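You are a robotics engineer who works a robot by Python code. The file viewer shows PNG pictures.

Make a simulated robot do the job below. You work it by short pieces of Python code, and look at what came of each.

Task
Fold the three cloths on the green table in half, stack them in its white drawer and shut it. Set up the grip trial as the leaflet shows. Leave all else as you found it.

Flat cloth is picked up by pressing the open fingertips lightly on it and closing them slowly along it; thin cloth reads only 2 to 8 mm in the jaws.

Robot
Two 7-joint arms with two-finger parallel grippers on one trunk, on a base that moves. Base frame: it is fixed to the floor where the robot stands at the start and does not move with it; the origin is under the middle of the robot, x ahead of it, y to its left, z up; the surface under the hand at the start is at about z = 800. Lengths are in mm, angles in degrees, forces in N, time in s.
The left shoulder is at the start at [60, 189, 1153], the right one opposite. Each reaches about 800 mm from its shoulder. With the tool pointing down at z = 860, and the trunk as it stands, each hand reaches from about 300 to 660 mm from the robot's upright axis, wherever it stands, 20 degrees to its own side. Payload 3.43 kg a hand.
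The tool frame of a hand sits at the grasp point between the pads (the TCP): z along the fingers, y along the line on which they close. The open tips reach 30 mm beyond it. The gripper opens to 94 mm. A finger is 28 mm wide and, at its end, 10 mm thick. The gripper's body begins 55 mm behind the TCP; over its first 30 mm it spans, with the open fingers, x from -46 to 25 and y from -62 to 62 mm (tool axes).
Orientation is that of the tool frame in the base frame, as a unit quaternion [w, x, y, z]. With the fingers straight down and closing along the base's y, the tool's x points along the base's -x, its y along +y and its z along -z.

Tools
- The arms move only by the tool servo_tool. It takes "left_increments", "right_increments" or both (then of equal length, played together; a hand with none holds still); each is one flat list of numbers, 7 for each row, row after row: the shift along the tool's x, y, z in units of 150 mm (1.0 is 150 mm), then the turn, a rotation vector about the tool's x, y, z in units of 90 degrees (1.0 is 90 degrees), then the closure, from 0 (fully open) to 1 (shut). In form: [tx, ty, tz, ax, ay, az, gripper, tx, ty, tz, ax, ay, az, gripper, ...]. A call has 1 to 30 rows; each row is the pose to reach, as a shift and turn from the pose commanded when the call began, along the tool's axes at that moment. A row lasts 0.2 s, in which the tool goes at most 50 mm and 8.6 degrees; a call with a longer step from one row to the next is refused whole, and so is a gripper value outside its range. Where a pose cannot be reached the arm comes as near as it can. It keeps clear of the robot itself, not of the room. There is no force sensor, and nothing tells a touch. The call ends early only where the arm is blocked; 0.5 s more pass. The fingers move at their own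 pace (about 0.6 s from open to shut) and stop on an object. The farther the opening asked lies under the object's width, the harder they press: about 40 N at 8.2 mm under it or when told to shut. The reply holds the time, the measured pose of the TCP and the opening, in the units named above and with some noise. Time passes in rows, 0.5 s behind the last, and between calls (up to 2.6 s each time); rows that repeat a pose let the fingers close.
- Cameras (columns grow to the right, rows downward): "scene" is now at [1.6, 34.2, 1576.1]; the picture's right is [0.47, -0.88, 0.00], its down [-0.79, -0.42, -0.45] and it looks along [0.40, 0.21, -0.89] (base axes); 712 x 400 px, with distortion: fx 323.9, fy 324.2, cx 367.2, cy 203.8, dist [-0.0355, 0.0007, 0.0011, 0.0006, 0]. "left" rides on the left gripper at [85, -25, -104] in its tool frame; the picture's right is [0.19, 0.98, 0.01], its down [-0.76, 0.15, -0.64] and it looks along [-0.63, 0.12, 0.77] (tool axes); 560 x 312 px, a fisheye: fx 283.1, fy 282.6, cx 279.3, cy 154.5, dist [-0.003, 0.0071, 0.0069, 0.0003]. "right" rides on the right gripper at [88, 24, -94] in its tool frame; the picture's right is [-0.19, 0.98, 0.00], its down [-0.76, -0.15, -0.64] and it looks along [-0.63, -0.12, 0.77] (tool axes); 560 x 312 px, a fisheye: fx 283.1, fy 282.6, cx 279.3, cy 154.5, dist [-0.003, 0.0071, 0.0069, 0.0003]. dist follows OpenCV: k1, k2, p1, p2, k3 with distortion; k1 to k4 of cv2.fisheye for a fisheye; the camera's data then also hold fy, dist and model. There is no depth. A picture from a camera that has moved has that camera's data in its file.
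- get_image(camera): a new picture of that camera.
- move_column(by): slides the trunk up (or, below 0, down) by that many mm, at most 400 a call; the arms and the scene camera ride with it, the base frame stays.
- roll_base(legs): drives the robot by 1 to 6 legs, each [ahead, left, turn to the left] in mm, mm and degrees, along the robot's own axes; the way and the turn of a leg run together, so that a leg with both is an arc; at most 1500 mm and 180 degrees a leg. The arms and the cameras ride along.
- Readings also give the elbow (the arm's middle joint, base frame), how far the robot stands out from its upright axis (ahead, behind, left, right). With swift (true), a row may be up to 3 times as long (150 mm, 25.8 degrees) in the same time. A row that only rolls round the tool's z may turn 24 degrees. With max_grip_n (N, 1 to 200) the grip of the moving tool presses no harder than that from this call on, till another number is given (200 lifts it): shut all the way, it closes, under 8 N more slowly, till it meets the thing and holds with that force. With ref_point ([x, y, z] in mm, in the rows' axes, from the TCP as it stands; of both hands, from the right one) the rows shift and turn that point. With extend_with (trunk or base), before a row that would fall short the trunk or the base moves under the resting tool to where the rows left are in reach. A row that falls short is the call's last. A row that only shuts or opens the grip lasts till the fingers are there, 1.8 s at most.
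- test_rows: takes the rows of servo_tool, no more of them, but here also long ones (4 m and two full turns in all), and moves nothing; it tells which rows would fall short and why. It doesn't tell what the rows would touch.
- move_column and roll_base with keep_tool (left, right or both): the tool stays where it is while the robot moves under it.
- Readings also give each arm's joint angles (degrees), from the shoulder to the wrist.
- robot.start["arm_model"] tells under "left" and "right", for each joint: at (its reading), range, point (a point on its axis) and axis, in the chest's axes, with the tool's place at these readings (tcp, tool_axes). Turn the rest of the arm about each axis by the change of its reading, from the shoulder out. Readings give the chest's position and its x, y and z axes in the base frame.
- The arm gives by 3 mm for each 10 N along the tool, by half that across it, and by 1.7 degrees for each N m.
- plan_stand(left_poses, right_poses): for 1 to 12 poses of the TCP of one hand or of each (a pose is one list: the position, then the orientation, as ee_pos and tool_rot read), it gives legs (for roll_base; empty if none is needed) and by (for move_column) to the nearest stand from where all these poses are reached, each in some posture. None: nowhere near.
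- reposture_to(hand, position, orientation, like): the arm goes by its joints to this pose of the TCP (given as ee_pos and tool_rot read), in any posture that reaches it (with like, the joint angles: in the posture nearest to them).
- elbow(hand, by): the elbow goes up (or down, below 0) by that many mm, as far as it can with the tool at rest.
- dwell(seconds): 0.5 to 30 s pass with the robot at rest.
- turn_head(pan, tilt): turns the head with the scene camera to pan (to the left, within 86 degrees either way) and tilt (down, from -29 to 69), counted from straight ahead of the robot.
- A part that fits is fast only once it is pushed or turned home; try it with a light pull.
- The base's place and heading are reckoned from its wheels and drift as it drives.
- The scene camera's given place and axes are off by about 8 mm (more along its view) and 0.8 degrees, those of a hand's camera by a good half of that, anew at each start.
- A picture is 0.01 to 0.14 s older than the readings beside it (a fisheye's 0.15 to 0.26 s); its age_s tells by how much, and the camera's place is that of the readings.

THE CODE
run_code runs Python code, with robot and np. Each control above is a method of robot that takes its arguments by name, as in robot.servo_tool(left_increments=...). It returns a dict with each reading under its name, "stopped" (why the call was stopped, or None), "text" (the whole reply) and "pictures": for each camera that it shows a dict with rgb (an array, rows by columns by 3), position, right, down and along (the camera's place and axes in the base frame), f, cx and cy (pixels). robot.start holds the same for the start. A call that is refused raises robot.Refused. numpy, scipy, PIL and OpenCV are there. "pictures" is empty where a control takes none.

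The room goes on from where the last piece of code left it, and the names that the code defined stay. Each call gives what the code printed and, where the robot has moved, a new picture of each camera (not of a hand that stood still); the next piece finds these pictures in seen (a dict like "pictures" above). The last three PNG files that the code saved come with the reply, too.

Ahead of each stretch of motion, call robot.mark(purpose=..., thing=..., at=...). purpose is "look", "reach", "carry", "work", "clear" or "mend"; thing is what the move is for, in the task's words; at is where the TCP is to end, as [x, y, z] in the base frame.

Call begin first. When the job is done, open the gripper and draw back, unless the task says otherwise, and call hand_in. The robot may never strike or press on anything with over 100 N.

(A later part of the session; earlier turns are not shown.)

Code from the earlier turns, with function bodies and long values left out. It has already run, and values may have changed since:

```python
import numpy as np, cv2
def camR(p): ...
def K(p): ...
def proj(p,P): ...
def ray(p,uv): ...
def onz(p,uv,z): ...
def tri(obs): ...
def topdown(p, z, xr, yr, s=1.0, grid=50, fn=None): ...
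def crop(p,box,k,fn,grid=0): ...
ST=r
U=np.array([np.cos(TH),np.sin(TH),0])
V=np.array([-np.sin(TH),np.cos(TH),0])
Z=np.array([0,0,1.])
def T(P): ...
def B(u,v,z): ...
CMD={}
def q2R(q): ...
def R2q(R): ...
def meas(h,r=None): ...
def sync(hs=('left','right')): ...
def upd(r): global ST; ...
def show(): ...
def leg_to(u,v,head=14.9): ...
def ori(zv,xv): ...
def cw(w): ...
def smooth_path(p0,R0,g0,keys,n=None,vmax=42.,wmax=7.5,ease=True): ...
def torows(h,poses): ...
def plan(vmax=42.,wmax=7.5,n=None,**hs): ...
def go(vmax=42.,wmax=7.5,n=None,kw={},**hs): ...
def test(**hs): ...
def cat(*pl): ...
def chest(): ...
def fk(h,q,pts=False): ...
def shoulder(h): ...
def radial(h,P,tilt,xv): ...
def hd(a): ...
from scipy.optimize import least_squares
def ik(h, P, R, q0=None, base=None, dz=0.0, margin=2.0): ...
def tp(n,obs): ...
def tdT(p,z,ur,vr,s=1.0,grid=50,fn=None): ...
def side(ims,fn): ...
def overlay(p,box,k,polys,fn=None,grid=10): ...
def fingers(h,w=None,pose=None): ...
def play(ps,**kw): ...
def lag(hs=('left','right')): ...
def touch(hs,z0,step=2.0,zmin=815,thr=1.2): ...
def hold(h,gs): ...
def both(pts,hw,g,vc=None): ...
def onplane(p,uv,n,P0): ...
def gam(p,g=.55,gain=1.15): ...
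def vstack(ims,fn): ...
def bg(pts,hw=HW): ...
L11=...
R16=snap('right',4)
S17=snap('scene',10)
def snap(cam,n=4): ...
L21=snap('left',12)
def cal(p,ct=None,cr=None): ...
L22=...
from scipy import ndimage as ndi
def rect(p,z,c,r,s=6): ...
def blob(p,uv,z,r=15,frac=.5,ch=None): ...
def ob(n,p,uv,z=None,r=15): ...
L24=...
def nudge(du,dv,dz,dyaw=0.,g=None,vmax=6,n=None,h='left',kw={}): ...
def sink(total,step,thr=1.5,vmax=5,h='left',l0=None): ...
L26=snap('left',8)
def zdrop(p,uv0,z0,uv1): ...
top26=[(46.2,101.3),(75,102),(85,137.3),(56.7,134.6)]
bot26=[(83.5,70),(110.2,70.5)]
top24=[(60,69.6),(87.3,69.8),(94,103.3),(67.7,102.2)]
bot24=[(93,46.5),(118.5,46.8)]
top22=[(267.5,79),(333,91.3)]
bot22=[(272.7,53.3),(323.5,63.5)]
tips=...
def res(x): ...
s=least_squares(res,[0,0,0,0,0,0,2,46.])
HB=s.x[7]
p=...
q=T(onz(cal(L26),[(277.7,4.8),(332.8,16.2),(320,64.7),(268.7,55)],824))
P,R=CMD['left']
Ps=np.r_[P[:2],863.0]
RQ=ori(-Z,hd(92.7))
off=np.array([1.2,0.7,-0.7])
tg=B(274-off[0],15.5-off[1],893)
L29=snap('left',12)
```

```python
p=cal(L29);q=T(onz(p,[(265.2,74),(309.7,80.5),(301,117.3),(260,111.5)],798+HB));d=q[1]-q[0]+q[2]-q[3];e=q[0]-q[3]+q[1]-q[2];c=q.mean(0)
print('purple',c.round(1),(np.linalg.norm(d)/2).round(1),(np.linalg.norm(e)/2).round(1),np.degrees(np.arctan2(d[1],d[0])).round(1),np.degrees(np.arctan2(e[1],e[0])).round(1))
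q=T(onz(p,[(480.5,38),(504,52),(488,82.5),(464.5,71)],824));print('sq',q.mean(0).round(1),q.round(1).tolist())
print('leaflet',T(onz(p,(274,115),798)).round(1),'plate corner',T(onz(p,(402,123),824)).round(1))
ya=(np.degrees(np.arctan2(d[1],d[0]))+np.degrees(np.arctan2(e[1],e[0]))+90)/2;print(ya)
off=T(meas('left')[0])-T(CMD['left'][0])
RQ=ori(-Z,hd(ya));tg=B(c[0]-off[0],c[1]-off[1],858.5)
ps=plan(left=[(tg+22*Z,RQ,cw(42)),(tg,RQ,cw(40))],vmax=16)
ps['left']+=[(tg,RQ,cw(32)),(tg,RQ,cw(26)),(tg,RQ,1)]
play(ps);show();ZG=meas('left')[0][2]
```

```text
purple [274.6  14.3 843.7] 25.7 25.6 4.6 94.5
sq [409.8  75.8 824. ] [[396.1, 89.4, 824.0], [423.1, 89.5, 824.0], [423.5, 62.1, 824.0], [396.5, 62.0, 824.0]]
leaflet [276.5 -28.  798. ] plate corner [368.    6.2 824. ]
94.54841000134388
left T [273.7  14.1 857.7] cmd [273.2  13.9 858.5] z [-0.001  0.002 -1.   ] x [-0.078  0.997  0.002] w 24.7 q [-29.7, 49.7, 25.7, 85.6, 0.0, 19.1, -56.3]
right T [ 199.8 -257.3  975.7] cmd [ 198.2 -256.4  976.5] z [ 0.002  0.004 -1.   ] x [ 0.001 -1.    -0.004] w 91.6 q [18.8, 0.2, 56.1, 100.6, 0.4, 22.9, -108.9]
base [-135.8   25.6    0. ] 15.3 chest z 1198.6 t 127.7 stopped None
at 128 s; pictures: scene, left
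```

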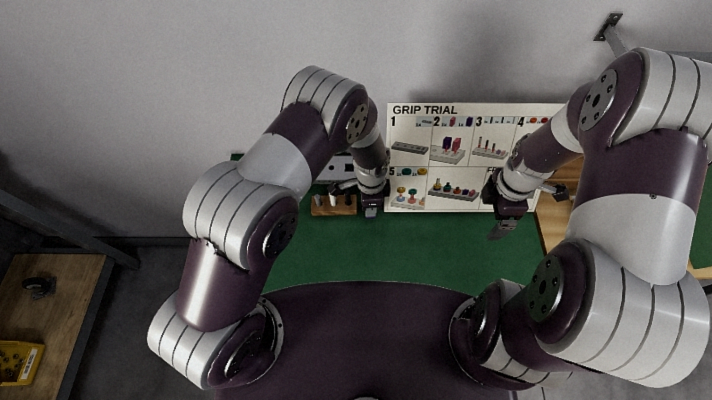

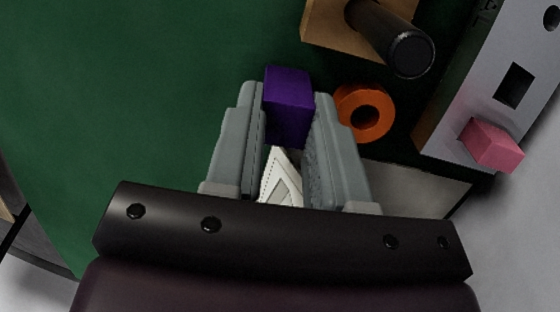

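```python
RA=ori(-Z,hd(90.3));off=np.array([1.4,0.6,-0.8])
zt=ZG+26+5
tg=B(410.3-off[0],77.2-off[1],zt-off[2])
robot.mark(purpose='carry',thing='purple block',at=(tg-25*Z).tolist())
go(vmax=28,left=[(B(274,17,885),RQ,1),(B(292,36,916),RA,1),(B(355,46,919),RA,1),(B(400,73,914),RA,1),(tg+8*Z,RA,1),(tg,RA,1)]);show()
L30=snap('left',12);crop(gam(L30,.6),(240,45,340,115),14,'a.png',5)
```

```text
left T [409.9  77.7 887.9] cmd [408.9  76.6 889.5] z [ 0.001 -0.002 -1.   ] x [-0.009  1.    -0.002] w 24.7 q [-15.7, 62.5, 13.4, 63.6, 0.1, 40.3, -74.2]
right T [ 199.5 -256.9  975.9] cmd [ 198.2 -256.4  976.5] z [ 0.002  0.001 -1.   ] x [ 0.001 -1.    -0.001] w 91.6 q [18.8, 0.1, 56.1, 100.7, 0.4, 22.9, -108.9]
base [-135.8   25.6    0. ] 15.3 chest z 1198.6 t 130.0 stopped None
at 130 s; pictures: scene, left, a.png
```

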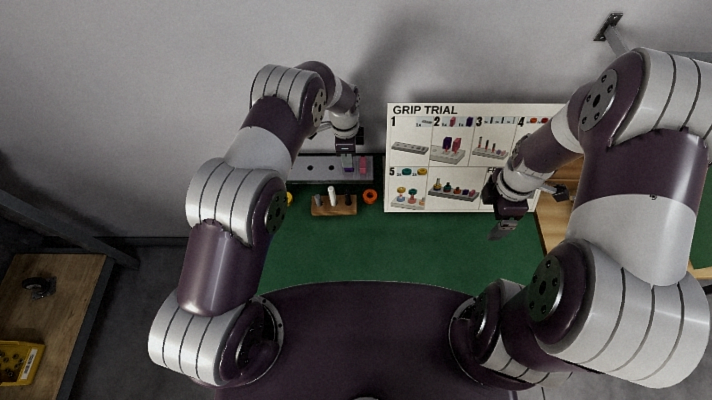

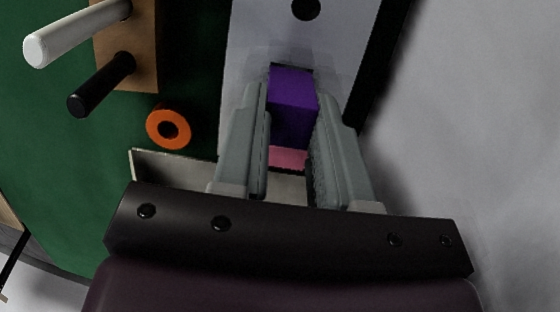

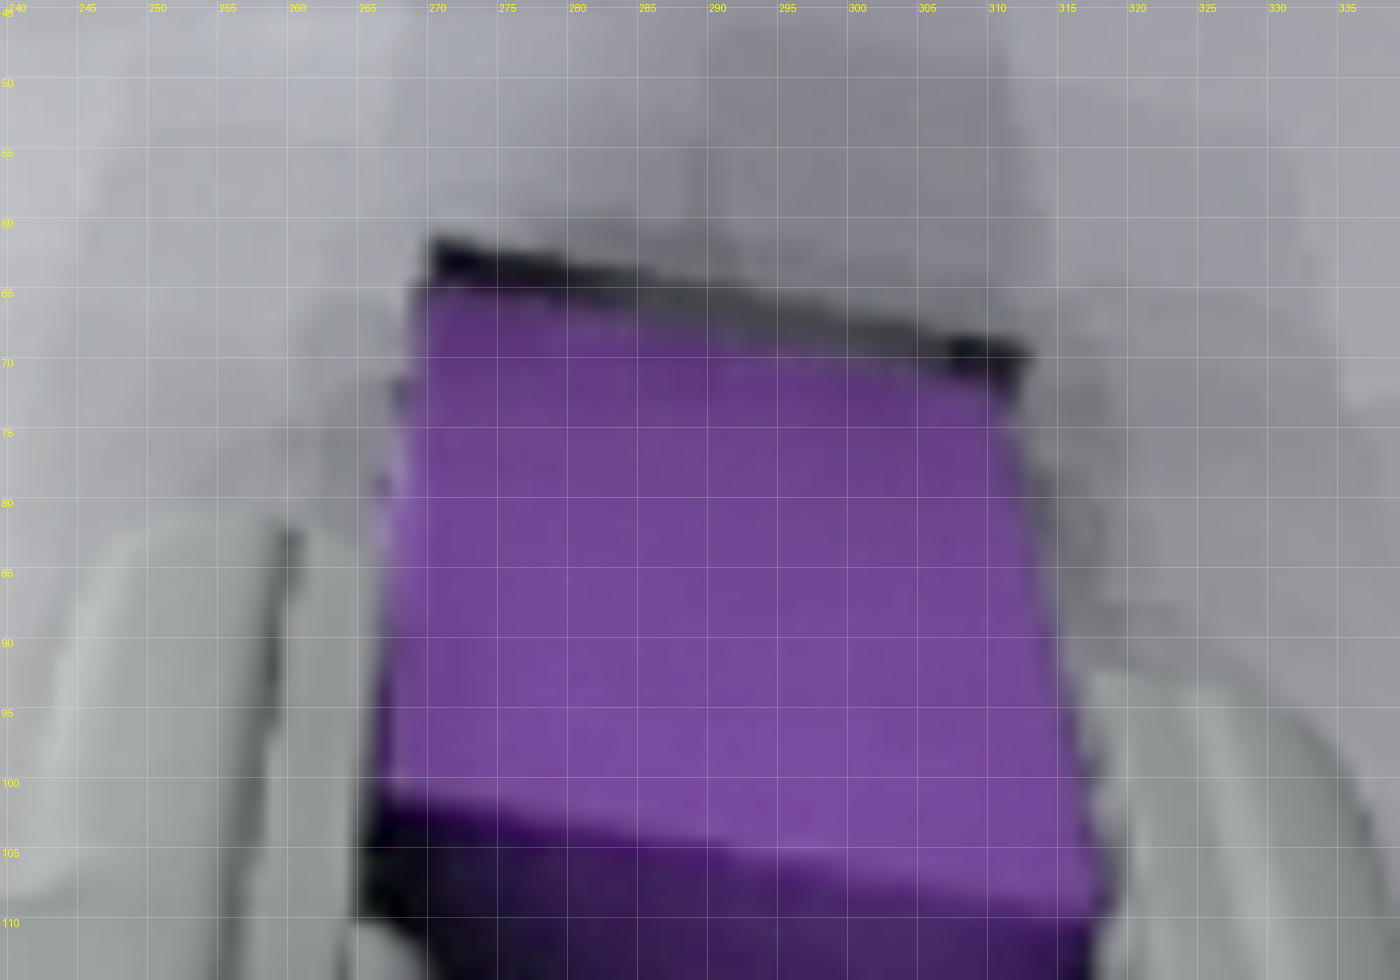

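```python
p=cal(L30);g=meas('left')[0][2]-ZG-26
s=T(onz(p,[(270,61.2),(313.2,69.3)],824));b=T(onz(p,[(269,64.7),(311,72.6)],824+g));ds=s[1]-s[0];db=b[1]-b[0]
cl=(np.linalg.norm(ds)-np.linalg.norm(db))/2;e=s.mean(0)-b.mean(0)
print(g,np.linalg.norm(ds),np.linalg.norm(db),np.degrees(np.arctan2(ds[1],ds[0])),np.degrees(np.arctan2(db[1],db[0])),e)
du,dv=e[0],e[1]-0.75;print(du,dv)
L0lag=np.array(lag(('left',))['left'])
nudge(du,dv,-1.5,vmax=3)
if sink(0,[7],l0=L0lag):
    sink(0,[19],l0=L0lag,vmax=6)
show()
```

```text
4.199999999999932 27.570095690578768 26.283381929042687 0.5015968729083989 0.3409837874158289 [ 0.9370181   0.81557366 -4.2       ]
0.9370180989058099 0.06557366197520764
down 7 z 879.7 lag [ 0.  -0.8  0.3] 24.7
down 19 z 863.7 lag [ 0.2 -0.7  3.3] 24.7
left T [411.   77.1 863.7] cmd [409.8  76.7 862. ] z [ 0.001 -0.002 -1.   ] x [-0.009  1.    -0.002] w 24.7 q [-15.7, 66.6, 13.3, 60.5, 0.1, 39.4, -74.2]
right T [ 199.2 -257.1  975.6] cmd [ 198.2 -256.4  976.5] z [ 0.002  0.001 -1.   ] x [ 0.001 -1.    -0.001] w 91.6 q [18.8, 0.2, 56.1, 100.6, 0.4, 22.9, -108.9]
base [-135.8   25.6    0. ] 15.3 chest z 1198.8 t 132.4 stopped None
at 132 s; pictures: scene, left
```

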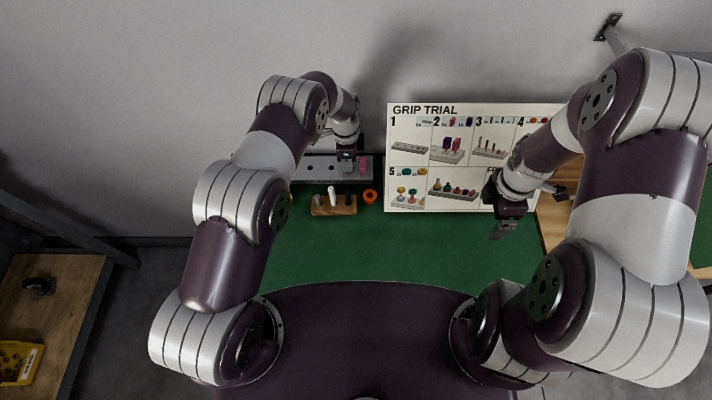

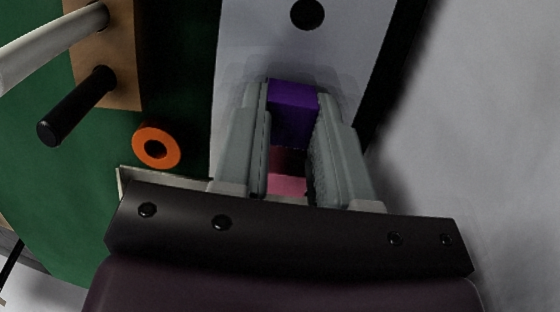

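```python
L31=snap('left',12);S31=snap('scene',16)
side([crop(gam(L30,.6),(10,0,170,125),5,'_t.jpg',10),crop(gam(L31,.6),(0,0,150,155),5,'_t.jpg',10)],'a.png')
crop(gam(S31,.8),(305,178,365,222),20,'b.png',5)
side([crop(gam(L11,.7),(460,90,560,290),5,'_t.jpg',10),crop(gam(L29,.6),(300,0,400,60),8,'_t.jpg',10)],'c.png')
for p in (L30,L31): print(blob(cal(p),(306,7) if p is L30 else (307,13),824,13))
```

```text
(array([3.06264410e+02, 1.49470804e-02]), array([409.39378311, 133.74749072]), np.float64(22.531509063931217))
(array([306.9567162 ,   6.00557734]), array([409.03530842, 133.28771306]), np.float64(21.792621462004423))
at 132 s; pictures: a.png, b.png, c.png
```

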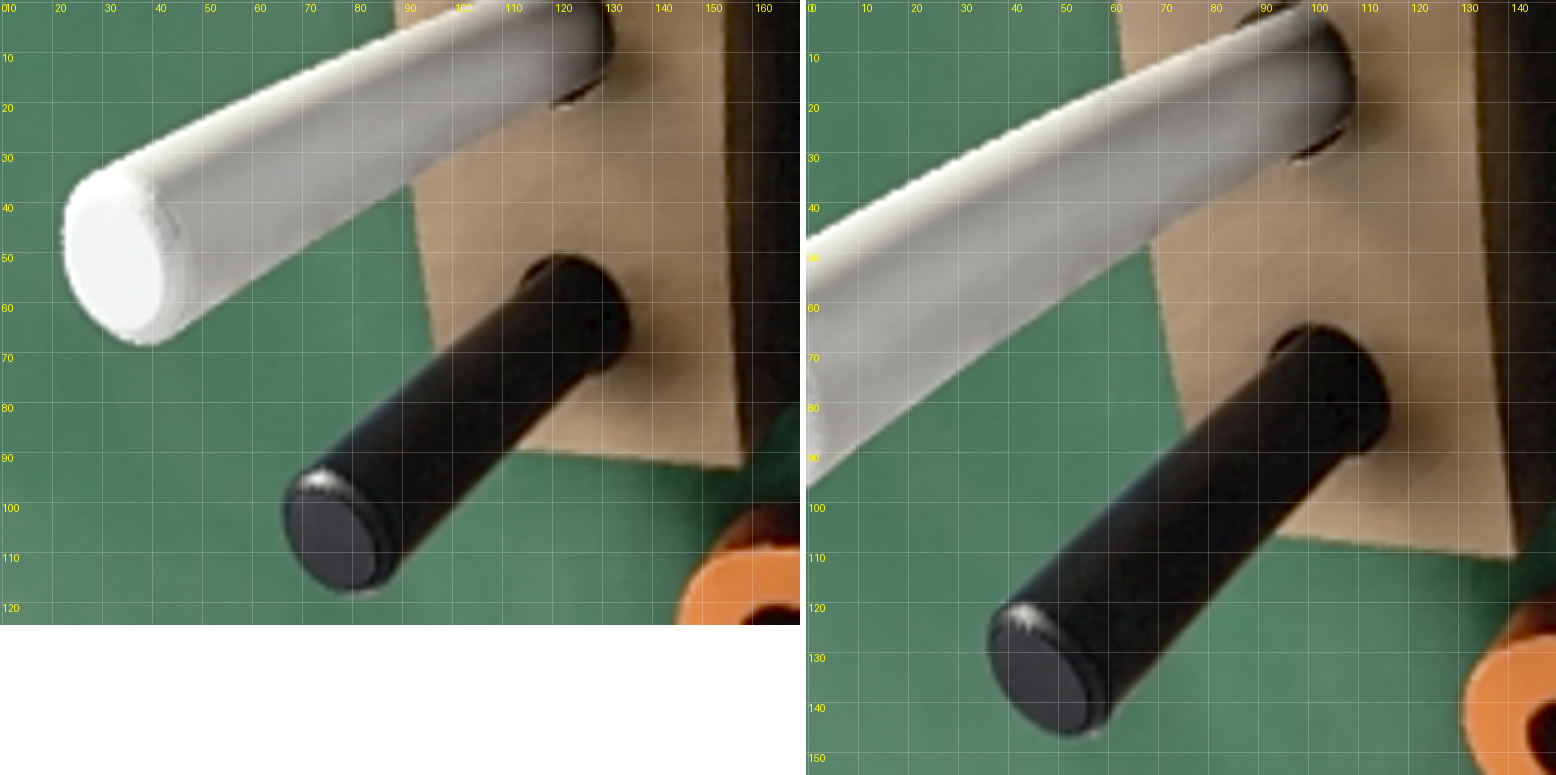

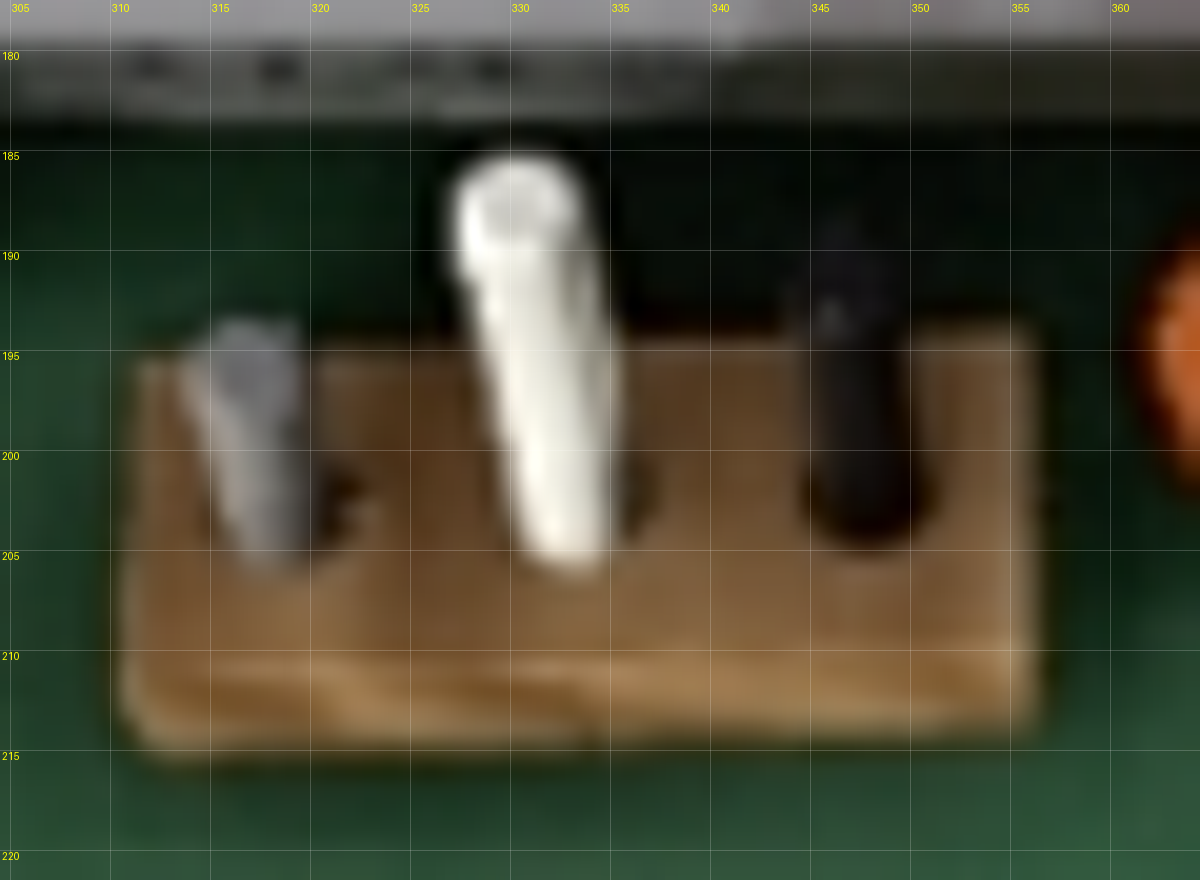

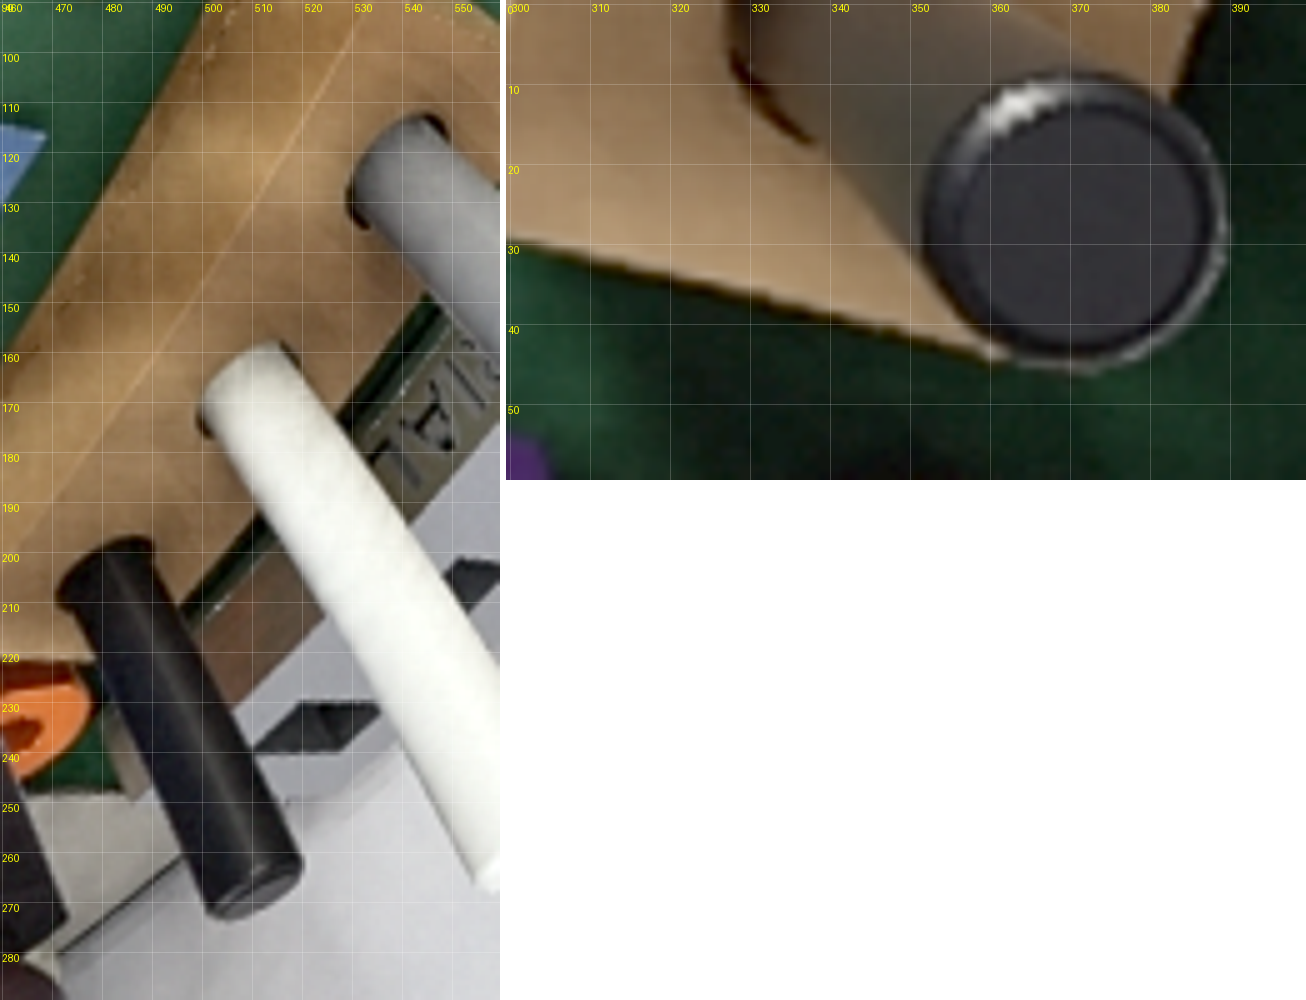

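```python
tp('black top',[(cal(L26),(21.5,57.5)),(cal(L24),(50,20)),(cal(L29),(371,27.5)),(cal(L30),(76.3,107.7)),(cal(L31),(46.3,135.7))])
tp('black base',[(cal(L26),(96,16.5)),(cal(L30),(124.5,62)),(cal(L31),(104,77.3))])
for z in (820,824,828):
    print(z,'black base',T(onz(cal(L31),(104,77.3),z)).round(1),T(onz(cal(L30),(124.5,62),z)).round(1),'white base',T(onz(cal(L31),(95.5,15.7),z)).round(1),'L11',T(onz(L11,[(541.5,123.5),(509.5,167.5),(480.7,204)],z)).round(1).tolist())
print('black h',zdrop(cal(L30),(124.5,62),824,(76.3,107.7)),zdrop(cal(L31),(104,77.3),824,(46.3,135.7)))
Pw=onz(cal(L31),(95.5,15.7),824);print('white h',zdrop(cal(L30),proj(cal(L30),Pw),824,(32.3,53)))
print('grey h',zdrop(S17,(367,114),824,(367,105)),'white',zdrop(S17,(380,114),824,(381,94.7)),'black',zdrop(S17,(393.3,113.5),824,(394.7,99.5)))
print('grey h R16',zdrop(R16,(45.5,109),820,(28,127)))
def holefit(p,uv,z,r=13):
    c=T(onz(p,uv,z));im,A,C=rect(p,z,c,r);g=im.mean(2)
    pts=[]
    for a in np.radians(np.arange(0,360,6)):
        rs=np.arange(4,r,.1);P=B(0,0,z)+np.outer(c[0]+rs*np.cos(a),U)+np.outer(c[1]+rs*np.sin(a),V);uvs=proj(p,P)
        if uvs[:,1].min()<0:
            ok=uvs[:,1]>0.5
            if rs[ok].max()<10.3: continue
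            rs=rs[ok];uvs=uvs[ok]
        v=ndi.map_coordinates(p['rgb'].astype(float).mean(2),uvs[:,::-1].T,order=3);gr=np.gradient(ndi.gaussian_filter1d(v,3));k=gr.argmax()
        pts.append((c[0]+rs[k]*np.cos(a),c[1]+rs[k]*np.sin(a)))
    pts=np.array(pts);s=least_squares(lambda x:np.hypot(*(pts-x[:2]).T)-x[2],[c[0],c[1],8.5],loss='cauchy',f_scale=.2);return s.x.round(2),len(pts)
print('h3',holefit(cal(L30),(306,7),824),holefit(cal(L31),(307,13),824))
```

```text
black top [295.5  75.6 882.9] [[1.7, 0.1], [-0.3, 1.3], [0.7, -2.4], [-1.6, 1.3], [0.7, -0.8]]
black base [295.8  76.2 823. ] [[1.3, -1.1], [-1.2, 1.1], [0.2, -0.2]]
820 black base [293.6  74.4 820. ] [295.2  75.6 820. ] white base [291.3 114.9 820. ] L11 [[314.4, 158.0, 820.0], [313.0, 115.2, 820.0], [313.7, 73.2, 820.0]]
824 black base [296.3  76.6 824. ] [297.4  77.5 824. ] white base [294.1 116.  824. ] L11 [[308.0, 159.2, 824.0], [306.7, 117.8, 824.0], [307.4, 77.2, 824.0]]
828 black base [299.   78.8 828. ] [299.7  79.4 828. ] white base [296.9 117.1 828. ] L11 [[301.7, 160.4, 828.0], [300.4, 120.4, 828.0], [301.1, 81.1, 828.0]]
black h (np.float64(59.8), np.float64(0.6)) (np.float64(60.3), np.float64(0.5))
white h (np.float64(78.3), np.float64(0.1))
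grey h (np.float64(38.1), np.float64(0.0)) white (np.float64(78.8), np.float64(0.1)) black (np.float64(58.2), np.float64(0.0))
grey h R16 (np.float64(35.5), np.float64(0.6))
Traceback (most recent call last):
  File "code69", line 22, in <module>
    print('h3',holefit(cal(L30),(306,7),824),holefit(cal(L31),(307,13),824))
               ~~~~~~~^^^^^^^^^^^^^^^^^^^^^^
  File "code69", line 17, in holefit
    if rs[ok].max()<10.3: continue
       ~~~~~~~~~~^^
ValueError: zero-size array to reduction operation maximum which has no identity
at 132 s; pictures: none, as the robot has not moved
```

```python
def holefit(p,uv,z,r=13):
    c=T(onz(p,uv,z));pts=[];G_=p['rgb'].astype(float).mean(2)
    for a in np.radians(np.arange(0,360,6)):
        rs=np.arange(5,r,.1);P=B(0,0,z)+np.outer(c[0]+rs*np.cos(a),U)+np.outer(c[1]+rs*np.sin(a),V);uvs=proj(p,P)
        ok=uvs[:,1]>0.5
        if not ok.any() or rs[ok].max()<10.5: continue
        rs=rs[ok];uvs=uvs[ok]
        v=ndi.map_coordinates(G_,uvs[:,::-1].T,order=3);gr=np.gradient(ndi.gaussian_filter1d(v,3));k=gr.argmax()
        pts.append((c[0]+rs[k]*np.cos(a),c[1]+rs[k]*np.sin(a)))
    pts=np.array(pts);s=least_squares(lambda x:np.hypot(*(pts-x[:2]).T)-x[2],[c[0],c[1],8.5],loss='cauchy',f_scale=.2);return s.x.round(2),len(pts)
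print('h3',holefit(cal(L30),(306,7),824),holefit(cal(L31),(307,13),824))
P,R=CMD['left'];Ps=np.r_[P[:2],864.5]
robot.mark(purpose='clear',thing='purple block',at=(Ps+35*Z).tolist())
play({'left':[(Ps,R,1),(Ps,R,cw(30)),(Ps,R,cw(38)),(Ps+6*Z,R,cw(38)),(Ps+22*Z,R,cw(38))]})
robot.mark(purpose='reach',thing='grey peg',at=B(294.5,158,868).tolist())
go(vmax=32,left=[(B(402,95,906),RA,cw(38)),(B(372,150,910),RA,cw(36)),(B(330,158,910),RA,cw(36)),(B(293.5,157.5,906),RA,cw(36))]);show()
L32=snap('left',12);crop(gam(L32,.7),(220,20,400,180),7,'a.png',10)
```

```text
h3 (array([409.94, 129.66,   8.51]), 37) (array([409.95, 129.22,   8.58]), 43)
left T [294.5 158.5 905.2] cmd [293.5 157.5 906. ] z [-0.003  0.    -1.   ] x [-0.008  1.     0.   ] w 35.7 q [-8.5, 39.6, 26.4, 96.0, 0.2, 18.1, -81.5]
right T [ 199.9 -256.5  975.9] cmd [ 198.2 -256.4  976.5] z [ 0.002  0.001 -1.   ] x [ 0.001 -1.    -0.001] w 91.6 q [18.8, -0.6, 58.4, 98.9, 0.4, 23.1, -108.9]
base [-135.8   25.6    0. ] 15.3 chest z 1202.1 t 136.2 stopped None
at 136 s; pictures: scene, left, a.png
```

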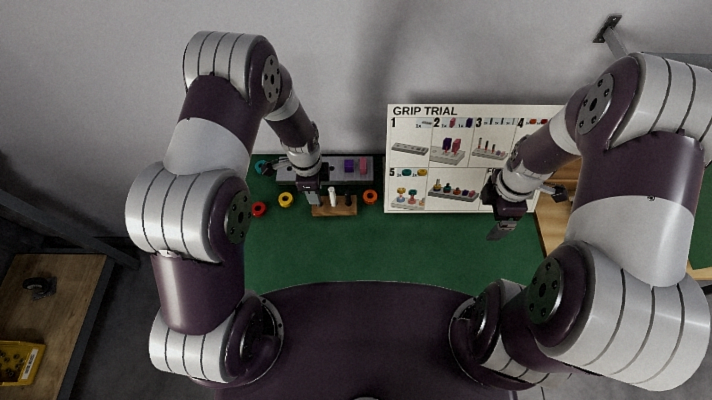

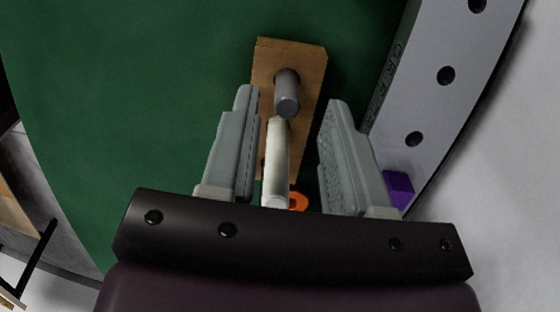

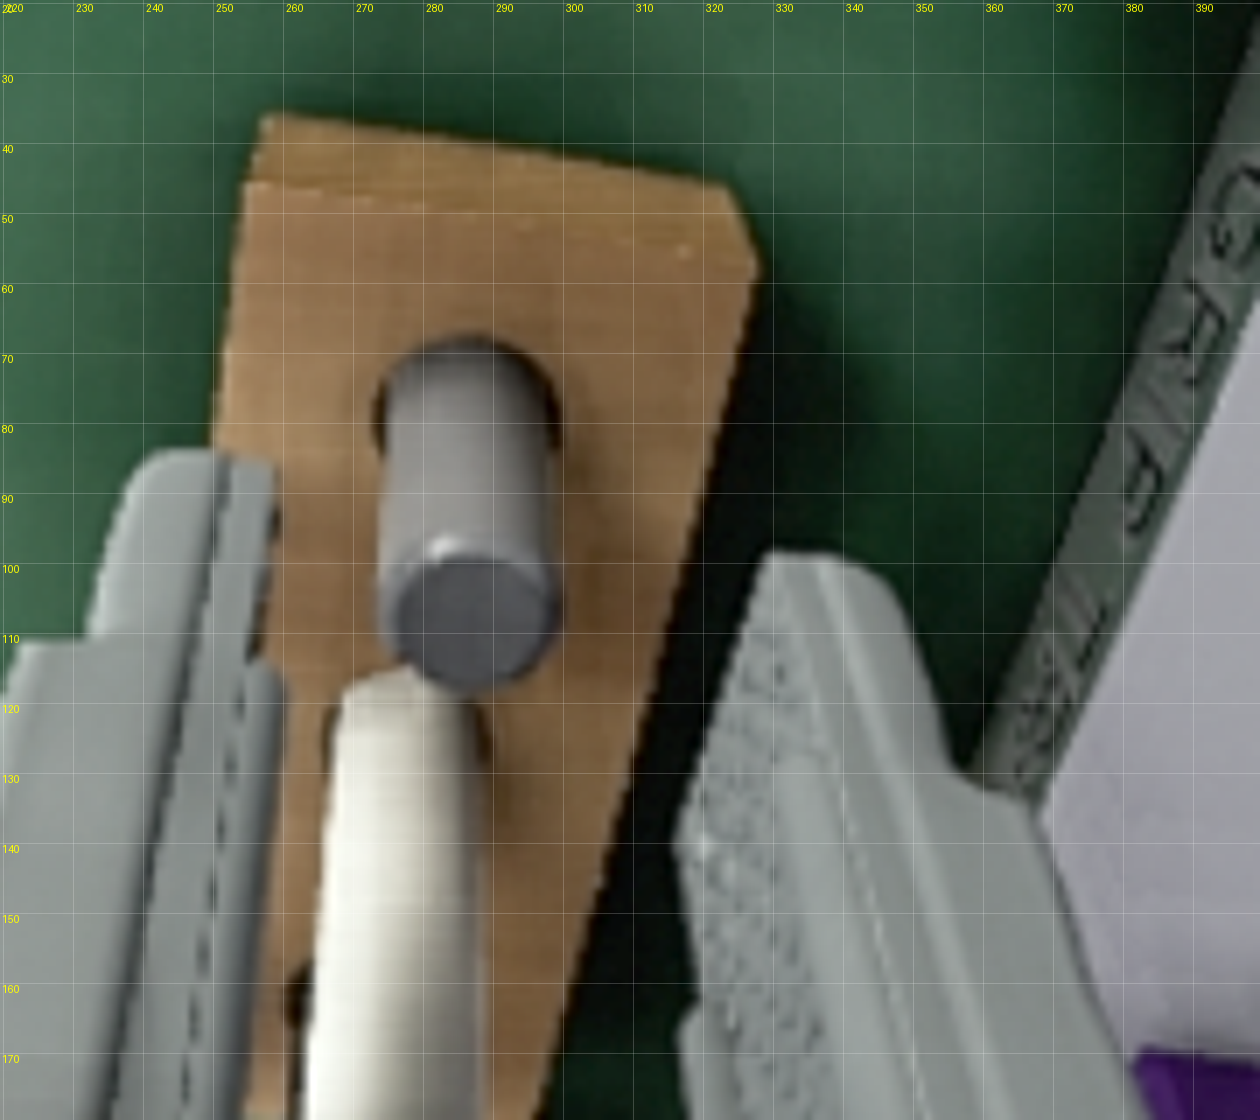

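```python
p=cal(L32)
b=T(onz(p,(286.2,79),824));t=T(onz(p,(286.8,108.2),863));print(b.round(1),t.round(1),zdrop(p,(286.2,79),824,(286.8,108.2)))
print('white base',T(onz(p,(277.6,125.3),824)).round(1))
print('h3',holefit(p,(414.5,139),824),'h2',holefit(p,(446.5,75.5),824))
off=T(meas('left')[0])-T(CMD['left'][0]);c=(b+t)/2
tg=B(c[0]-off[0],c[1]-off[1],869.5)
ps=plan(left=[(tg+26*Z,RA,cw(34)),(tg,RA,cw(30))],vmax=16)
ps['left']+=[(tg,RA,cw(22)),(tg,RA,cw(16)),(tg,RA,1)]
play(ps);show();ZG=meas('left')[0][2];L33=snap('left',8)
if 12<ST['left_gripper_width']<18:
    H3=np.array([410.7,129.8]);off=np.array([1.2,0.7,-1.2])
    tg2=B(H3[0]-off[0],H3[1]-off[1],ZG+20+6-off[2])
    robot.mark(purpose='carry',thing='grey peg',at=(tg2-26*Z).tolist())
    p1=plan(vmax=14,left=[(tg+26*Z,RA,1)]);sv=dict(CMD);CMD['left']=p1['left'][-1][:2]
    p2=plan(vmax=28,left=[(B(305,158,906),RA,1),(B(365,152,908),RA,1),(tg2+6*Z,RA,1),(tg2,RA,1)]);CMD.update(sv)
    play(cat(p1,p2));show()
    L34=snap('left',12);side([crop(gam(L33,.7),(255,45,330,145),9,'_t.jpg',5),crop(gam(L34,.7),(255,45,330,145),9,'_t.jpg',5)],'a.png')
```

```text
[292.6 156.2 824. ] [293.2 155.1 863. ] (np.float64(41.1), np.float64(0.5))
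white base [294.2 116.  824. ]
h3 (array([410.96, 128.7 ,   8.53]), 60) h2 (array([410.58, 191.16,   8.51]), 60)
left T [292.7 155.3 869. ] cmd [292.  154.7 869.5] z [-0.004  0.002 -1.   ] x [-0.008  1.     0.002] w 14.4 q [-9.1, 45.1, 27.9, 92.5, -0.4, 14.6, -80.3]
right T [ 199.7 -256.6  975.9] cmd [ 198.2 -256.4  976.5] z [ 0.002  0.001 -1.   ] x [ 0.001 -1.    -0.001] w 91.6 q [18.8, -0.7, 58.4, 99.0, 0.4, 23.1, -108.9]
base [-135.8   25.6    0. ] 15.3 chest z 1202.1 t 138.7 stopped None
left T [410.6 129.8 895.3] cmd [409.5 129.1 896.2] z [-0.004  0.002 -1.   ] x [-0.007  1.     0.002] w 14.4 q [-9.9, 60.2, 14.0, 67.2, -0.1, 38.7, -79.9]
right T [ 199.5 -256.5  976. ] cmd [ 198.2 -256.4  976.5] z [ 0.002  0.001 -1.   ] x [ 0.001 -1.    -0.001] w 91.6 q [18.8, -0.8, 58.4, 99.1, 0.4, 23.1, -108.9]
base [-135.8   25.6    0. ] 15.3 chest z 1202.2 t 141.0 stopped None
at 141 s; pictures: scene, left, a.png
```

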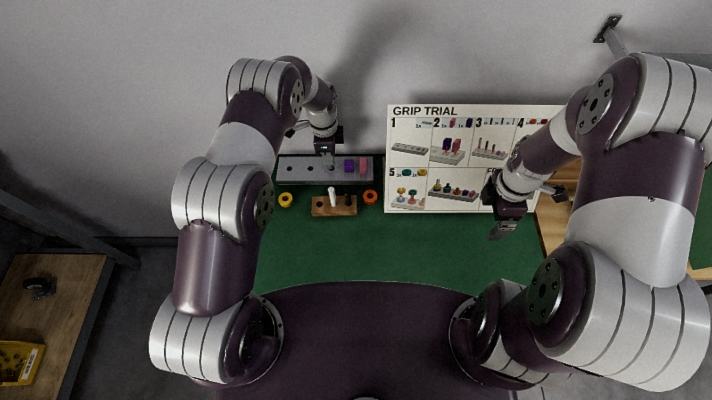

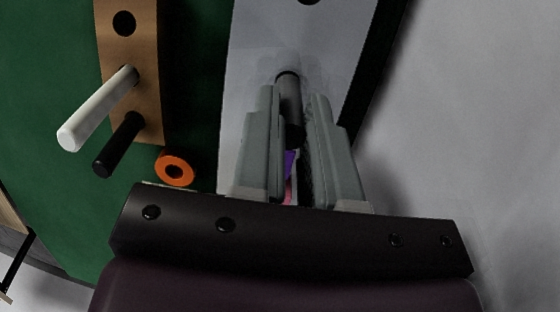

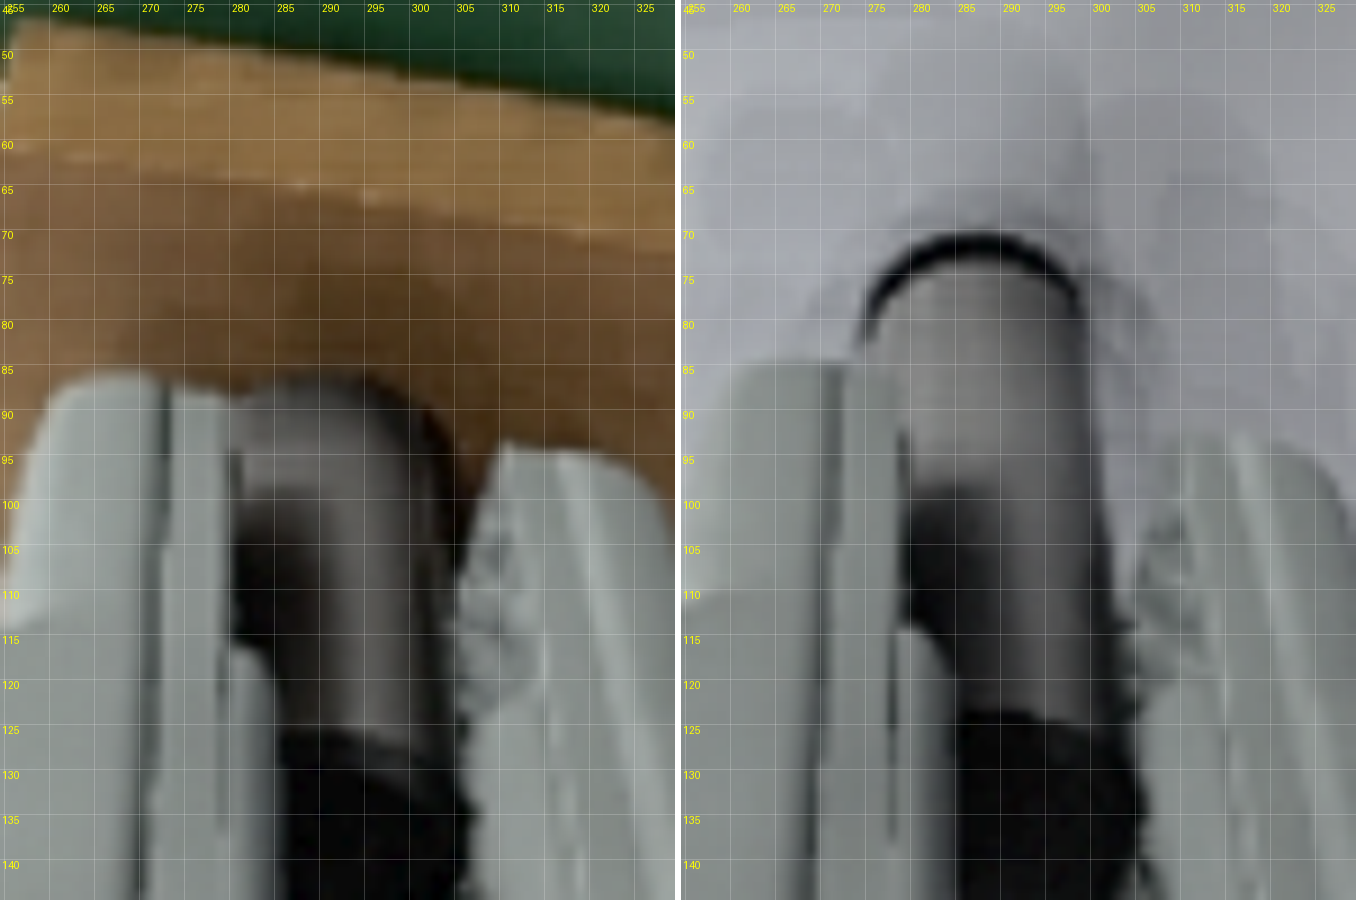

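```python
def circ(c,z,r,n=60,a0=0,a1=360):
    a=np.radians(np.linspace(a0,a1,n));return np.array([B(c[0]+r*np.cos(t),c[1]+r*np.sin(t),z) for t in a])
def arcfit(p,c,z,r,sign,a0=20,a1=160,w=2.2,fixr=True,chan=None):
    G_=p['rgb'].astype(float).mean(2) if chan is None else chan(p['rgb'].astype(float));c=np.array(c,float)
    for it in range(2):
        pts=[]
        for a in np.radians(np.arange(a0,a1+1,5)):
            rs=np.arange(r-w,r+w,.05);P=B(0,0,z)+np.outer(c[0]+rs*np.cos(a),U)+np.outer(c[1]+rs*np.sin(a),V)
            v=ndi.map_coordinates(G_,proj(p,P)[:,::-1].T,order=3);k=(sign*np.gradient(ndi.gaussian_filter1d(v,3))).argmax()
            pts.append((c[0]+rs[k]*np.cos(a),c[1]+rs[k]*np.sin(a)))
        pts=np.array(pts);s=least_squares(lambda x:np.hypot(*(pts-x[:2]).T)-r,c,loss='cauchy',f_scale=.15);c=s.x
    return c,np.abs(s.fun).mean()
p=cal(L34);t=T(L34['tcp']);print(t)
h,e=arcfit(p,(410.5,129.3),824,8.5,1,35,150);print('hole',h.round(2),e)
for zb in (828,830,832,834,836):
    c0=T(onz(p,(287,73.5),zb))[:2]-[0,7.85]
    c,e=arcfit(p,c0,zb,7.85,-1,35,150,w=1.2);print(zb,'peg',c.round(2),'rel tcp',(c-t[:2]).round(2),'corr',(h-c).round(2),round(e,2))
print('top',T(onz(p,(294,136),t[2]-5)).round(1))
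```

```text
[410.57874244 129.79081729 895.3       ]
hole [409.88 129.1 ] 0.08777408835550693
828 peg [410.09 129.02] rel tcp [-0.49 -0.77] corr [-0.22  0.08] 0.15
830 peg [409.87 129.84] rel tcp [-0.71  0.05] corr [ 0.   -0.74] 0.14
832 peg [409.68 130.67] rel tcp [-0.9   0.88] corr [ 0.2  -1.57] 0.15
834 peg [409.52 131.53] rel tcp [-1.06  1.74] corr [ 0.36 -2.43] 0.15
836 peg [409.33 132.36] rel tcp [-1.25  2.57] corr [ 0.55 -3.26] 0.16
top [412.1 132.4 890.3]
at 141 s; pictures: none, as the robot has not moved
```

```python
L0lag=np.array(lag(('left',))['left'])
nudge(0.1,-1.1,-3,vmax=3)
if sink(0,[8],l0=L0lag,vmax=4): 
    if sink(0,[17.5],l0=L0lag,vmax=6): sink(0,[3],l0=L0lag)
show();L35=snap('left',8);crop(gam(L35,.7),(240,60,350,160),8,'a.png',5)
```

```text
down 8 z 883.6 lag [-0.5  0.  -0.7] 14.4
down 17.5 z 869.5 lag [ 0.3 -0.2  2.7] 14.4
left T [411.  128.5 869.5] cmd [409.6 128.  867.7] z [-0.003  0.    -1.   ] x [-0.007  1.     0.   ] w 14.4 q [-10.0, 64.3, 14.1, 64.3, 0.1, 37.3, -80.0]
right T [ 199.  -256.8  975.9] cmd [ 198.2 -256.4  976.5] z [ 0.003  0.002 -1.   ] x [ 0.001 -1.    -0.002] w 91.6 q [18.8, -0.7, 58.4, 99.0, 0.4, 23.1, -108.9]
base [-135.8   25.6    0. ] 15.3 chest z 1202.2 t 143.7 stopped None
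at 144 s; pictures: scene, left, a.png
```

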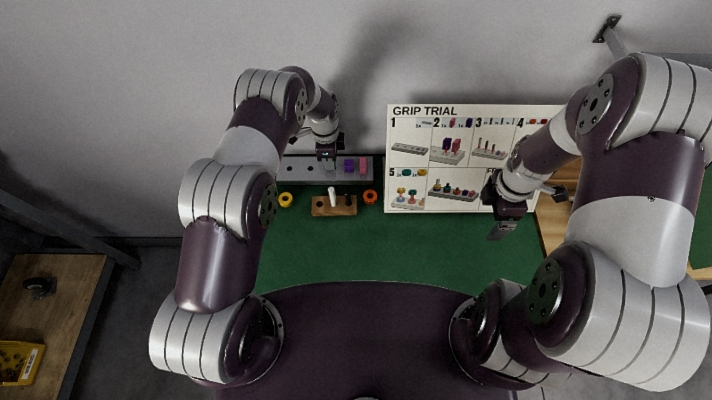

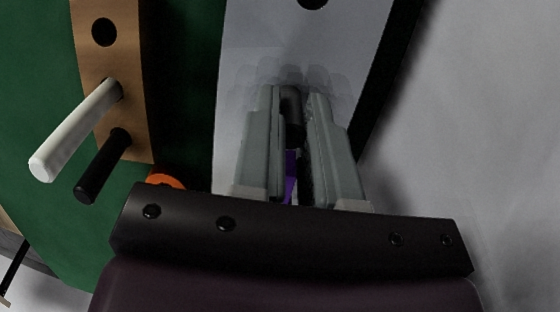

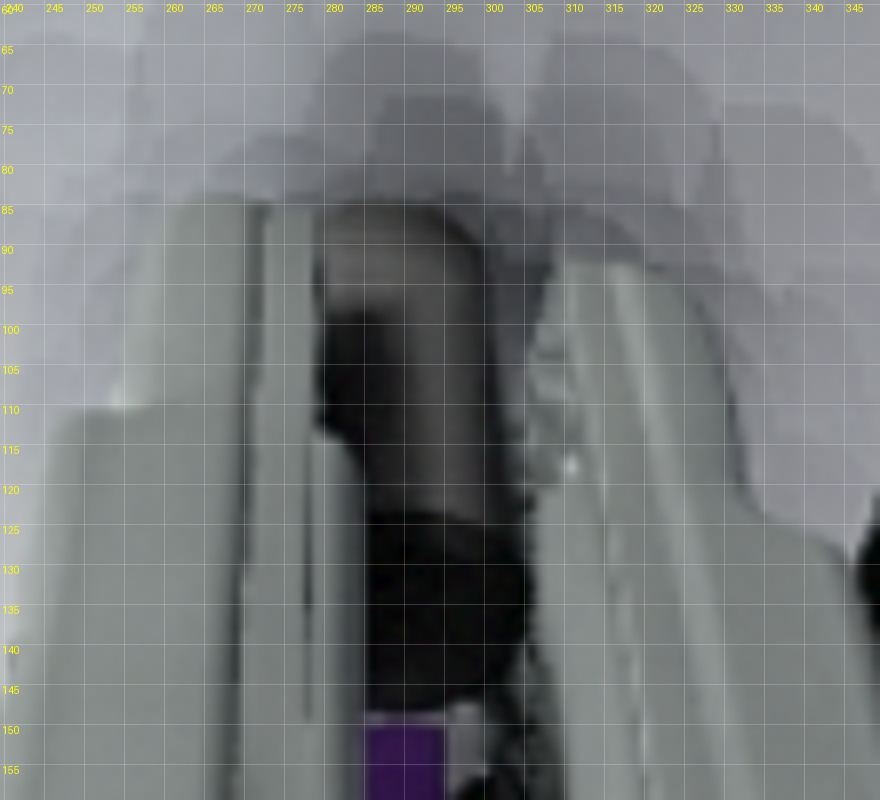

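```python
robot.mark(purpose='work',thing='grey peg',at=meas('left')[0].tolist())
nudge(0,0,-6,vmax=3);print('press z',meas('left')[0][2].round(1),(np.array(lag(('left',))['left'])-L0lag).round(1))
zc=meas('left')[0][2]-L0lag[2]
nudge(0,0,zc+2.5-CMD['left'][0][2],vmax=5);print('pull z',meas('left')[0][2].round(1),(np.array(lag(('left',))['left'])-L0lag).round(1))
PEG={'grey':T(meas('left')[0])[:2]}
```

```text
press z 869.4 [ 0.4 -0.3  8.6]
pull z 872.2 [ 0.4 -0.1  0.3]
at 146 s; pictures: scene
```

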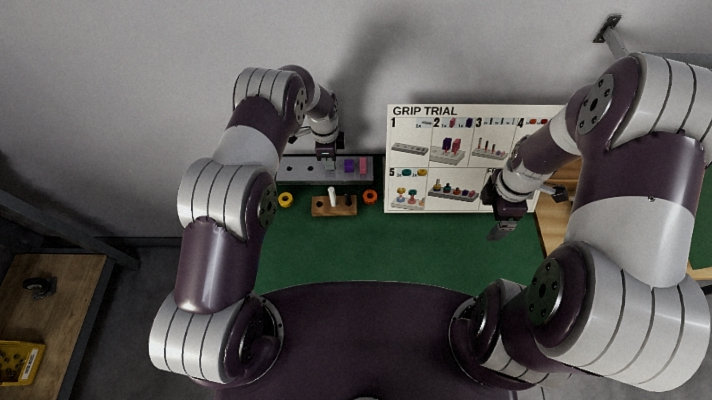

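```python
P,R=CMD['left'];Ps=np.r_[P[:2],869.6]
robot.mark(purpose='clear',thing='grey peg',at=(Ps+35*Z).tolist())
play({'left':[(Ps,R,1),(Ps,R,cw(20)),(Ps,R,cw(32)),(Ps+8*Z,R,cw(32)),(Ps+28*Z,R,cw(32))]})
robot.mark(purpose='reach',thing='black peg',at=B(296,76.5,888).tolist())
go(vmax=32,left=[(B(400,115,916),RA,cw(34)),(B(362,80,926),RA,cw(36)),(B(330,75.5,927),RA,cw(36)),(B(294.5,75,924),RA,cw(36))]);show()
L36=snap('left',12);crop(gam(L36,.6),(220,0,400,160),7,'a.png',10)
```

```text
left T [295.4  76.  923.3] cmd [294.5  75.  924. ] z [-0.003 -0.002 -1.   ] x [-0.002  1.    -0.002] w 36.5 q [-20.3, 39.1, 25.2, 92.1, 0.4, 23.6, -70.4]
right T [ 199.8 -256.8  975.7] cmd [ 198.2 -256.4  976.5] z [ 0.002  0.001 -1.   ] x [ 0.001 -1.    -0.001] w 91.6 q [18.8, -0.6, 58.4, 99.0, 0.4, 23.1, -108.9]
base [-135.8   25.6    0. ] 15.3 chest z 1202.1 t 149.5 stopped None
at 150 s; pictures: scene, left, a.png
```

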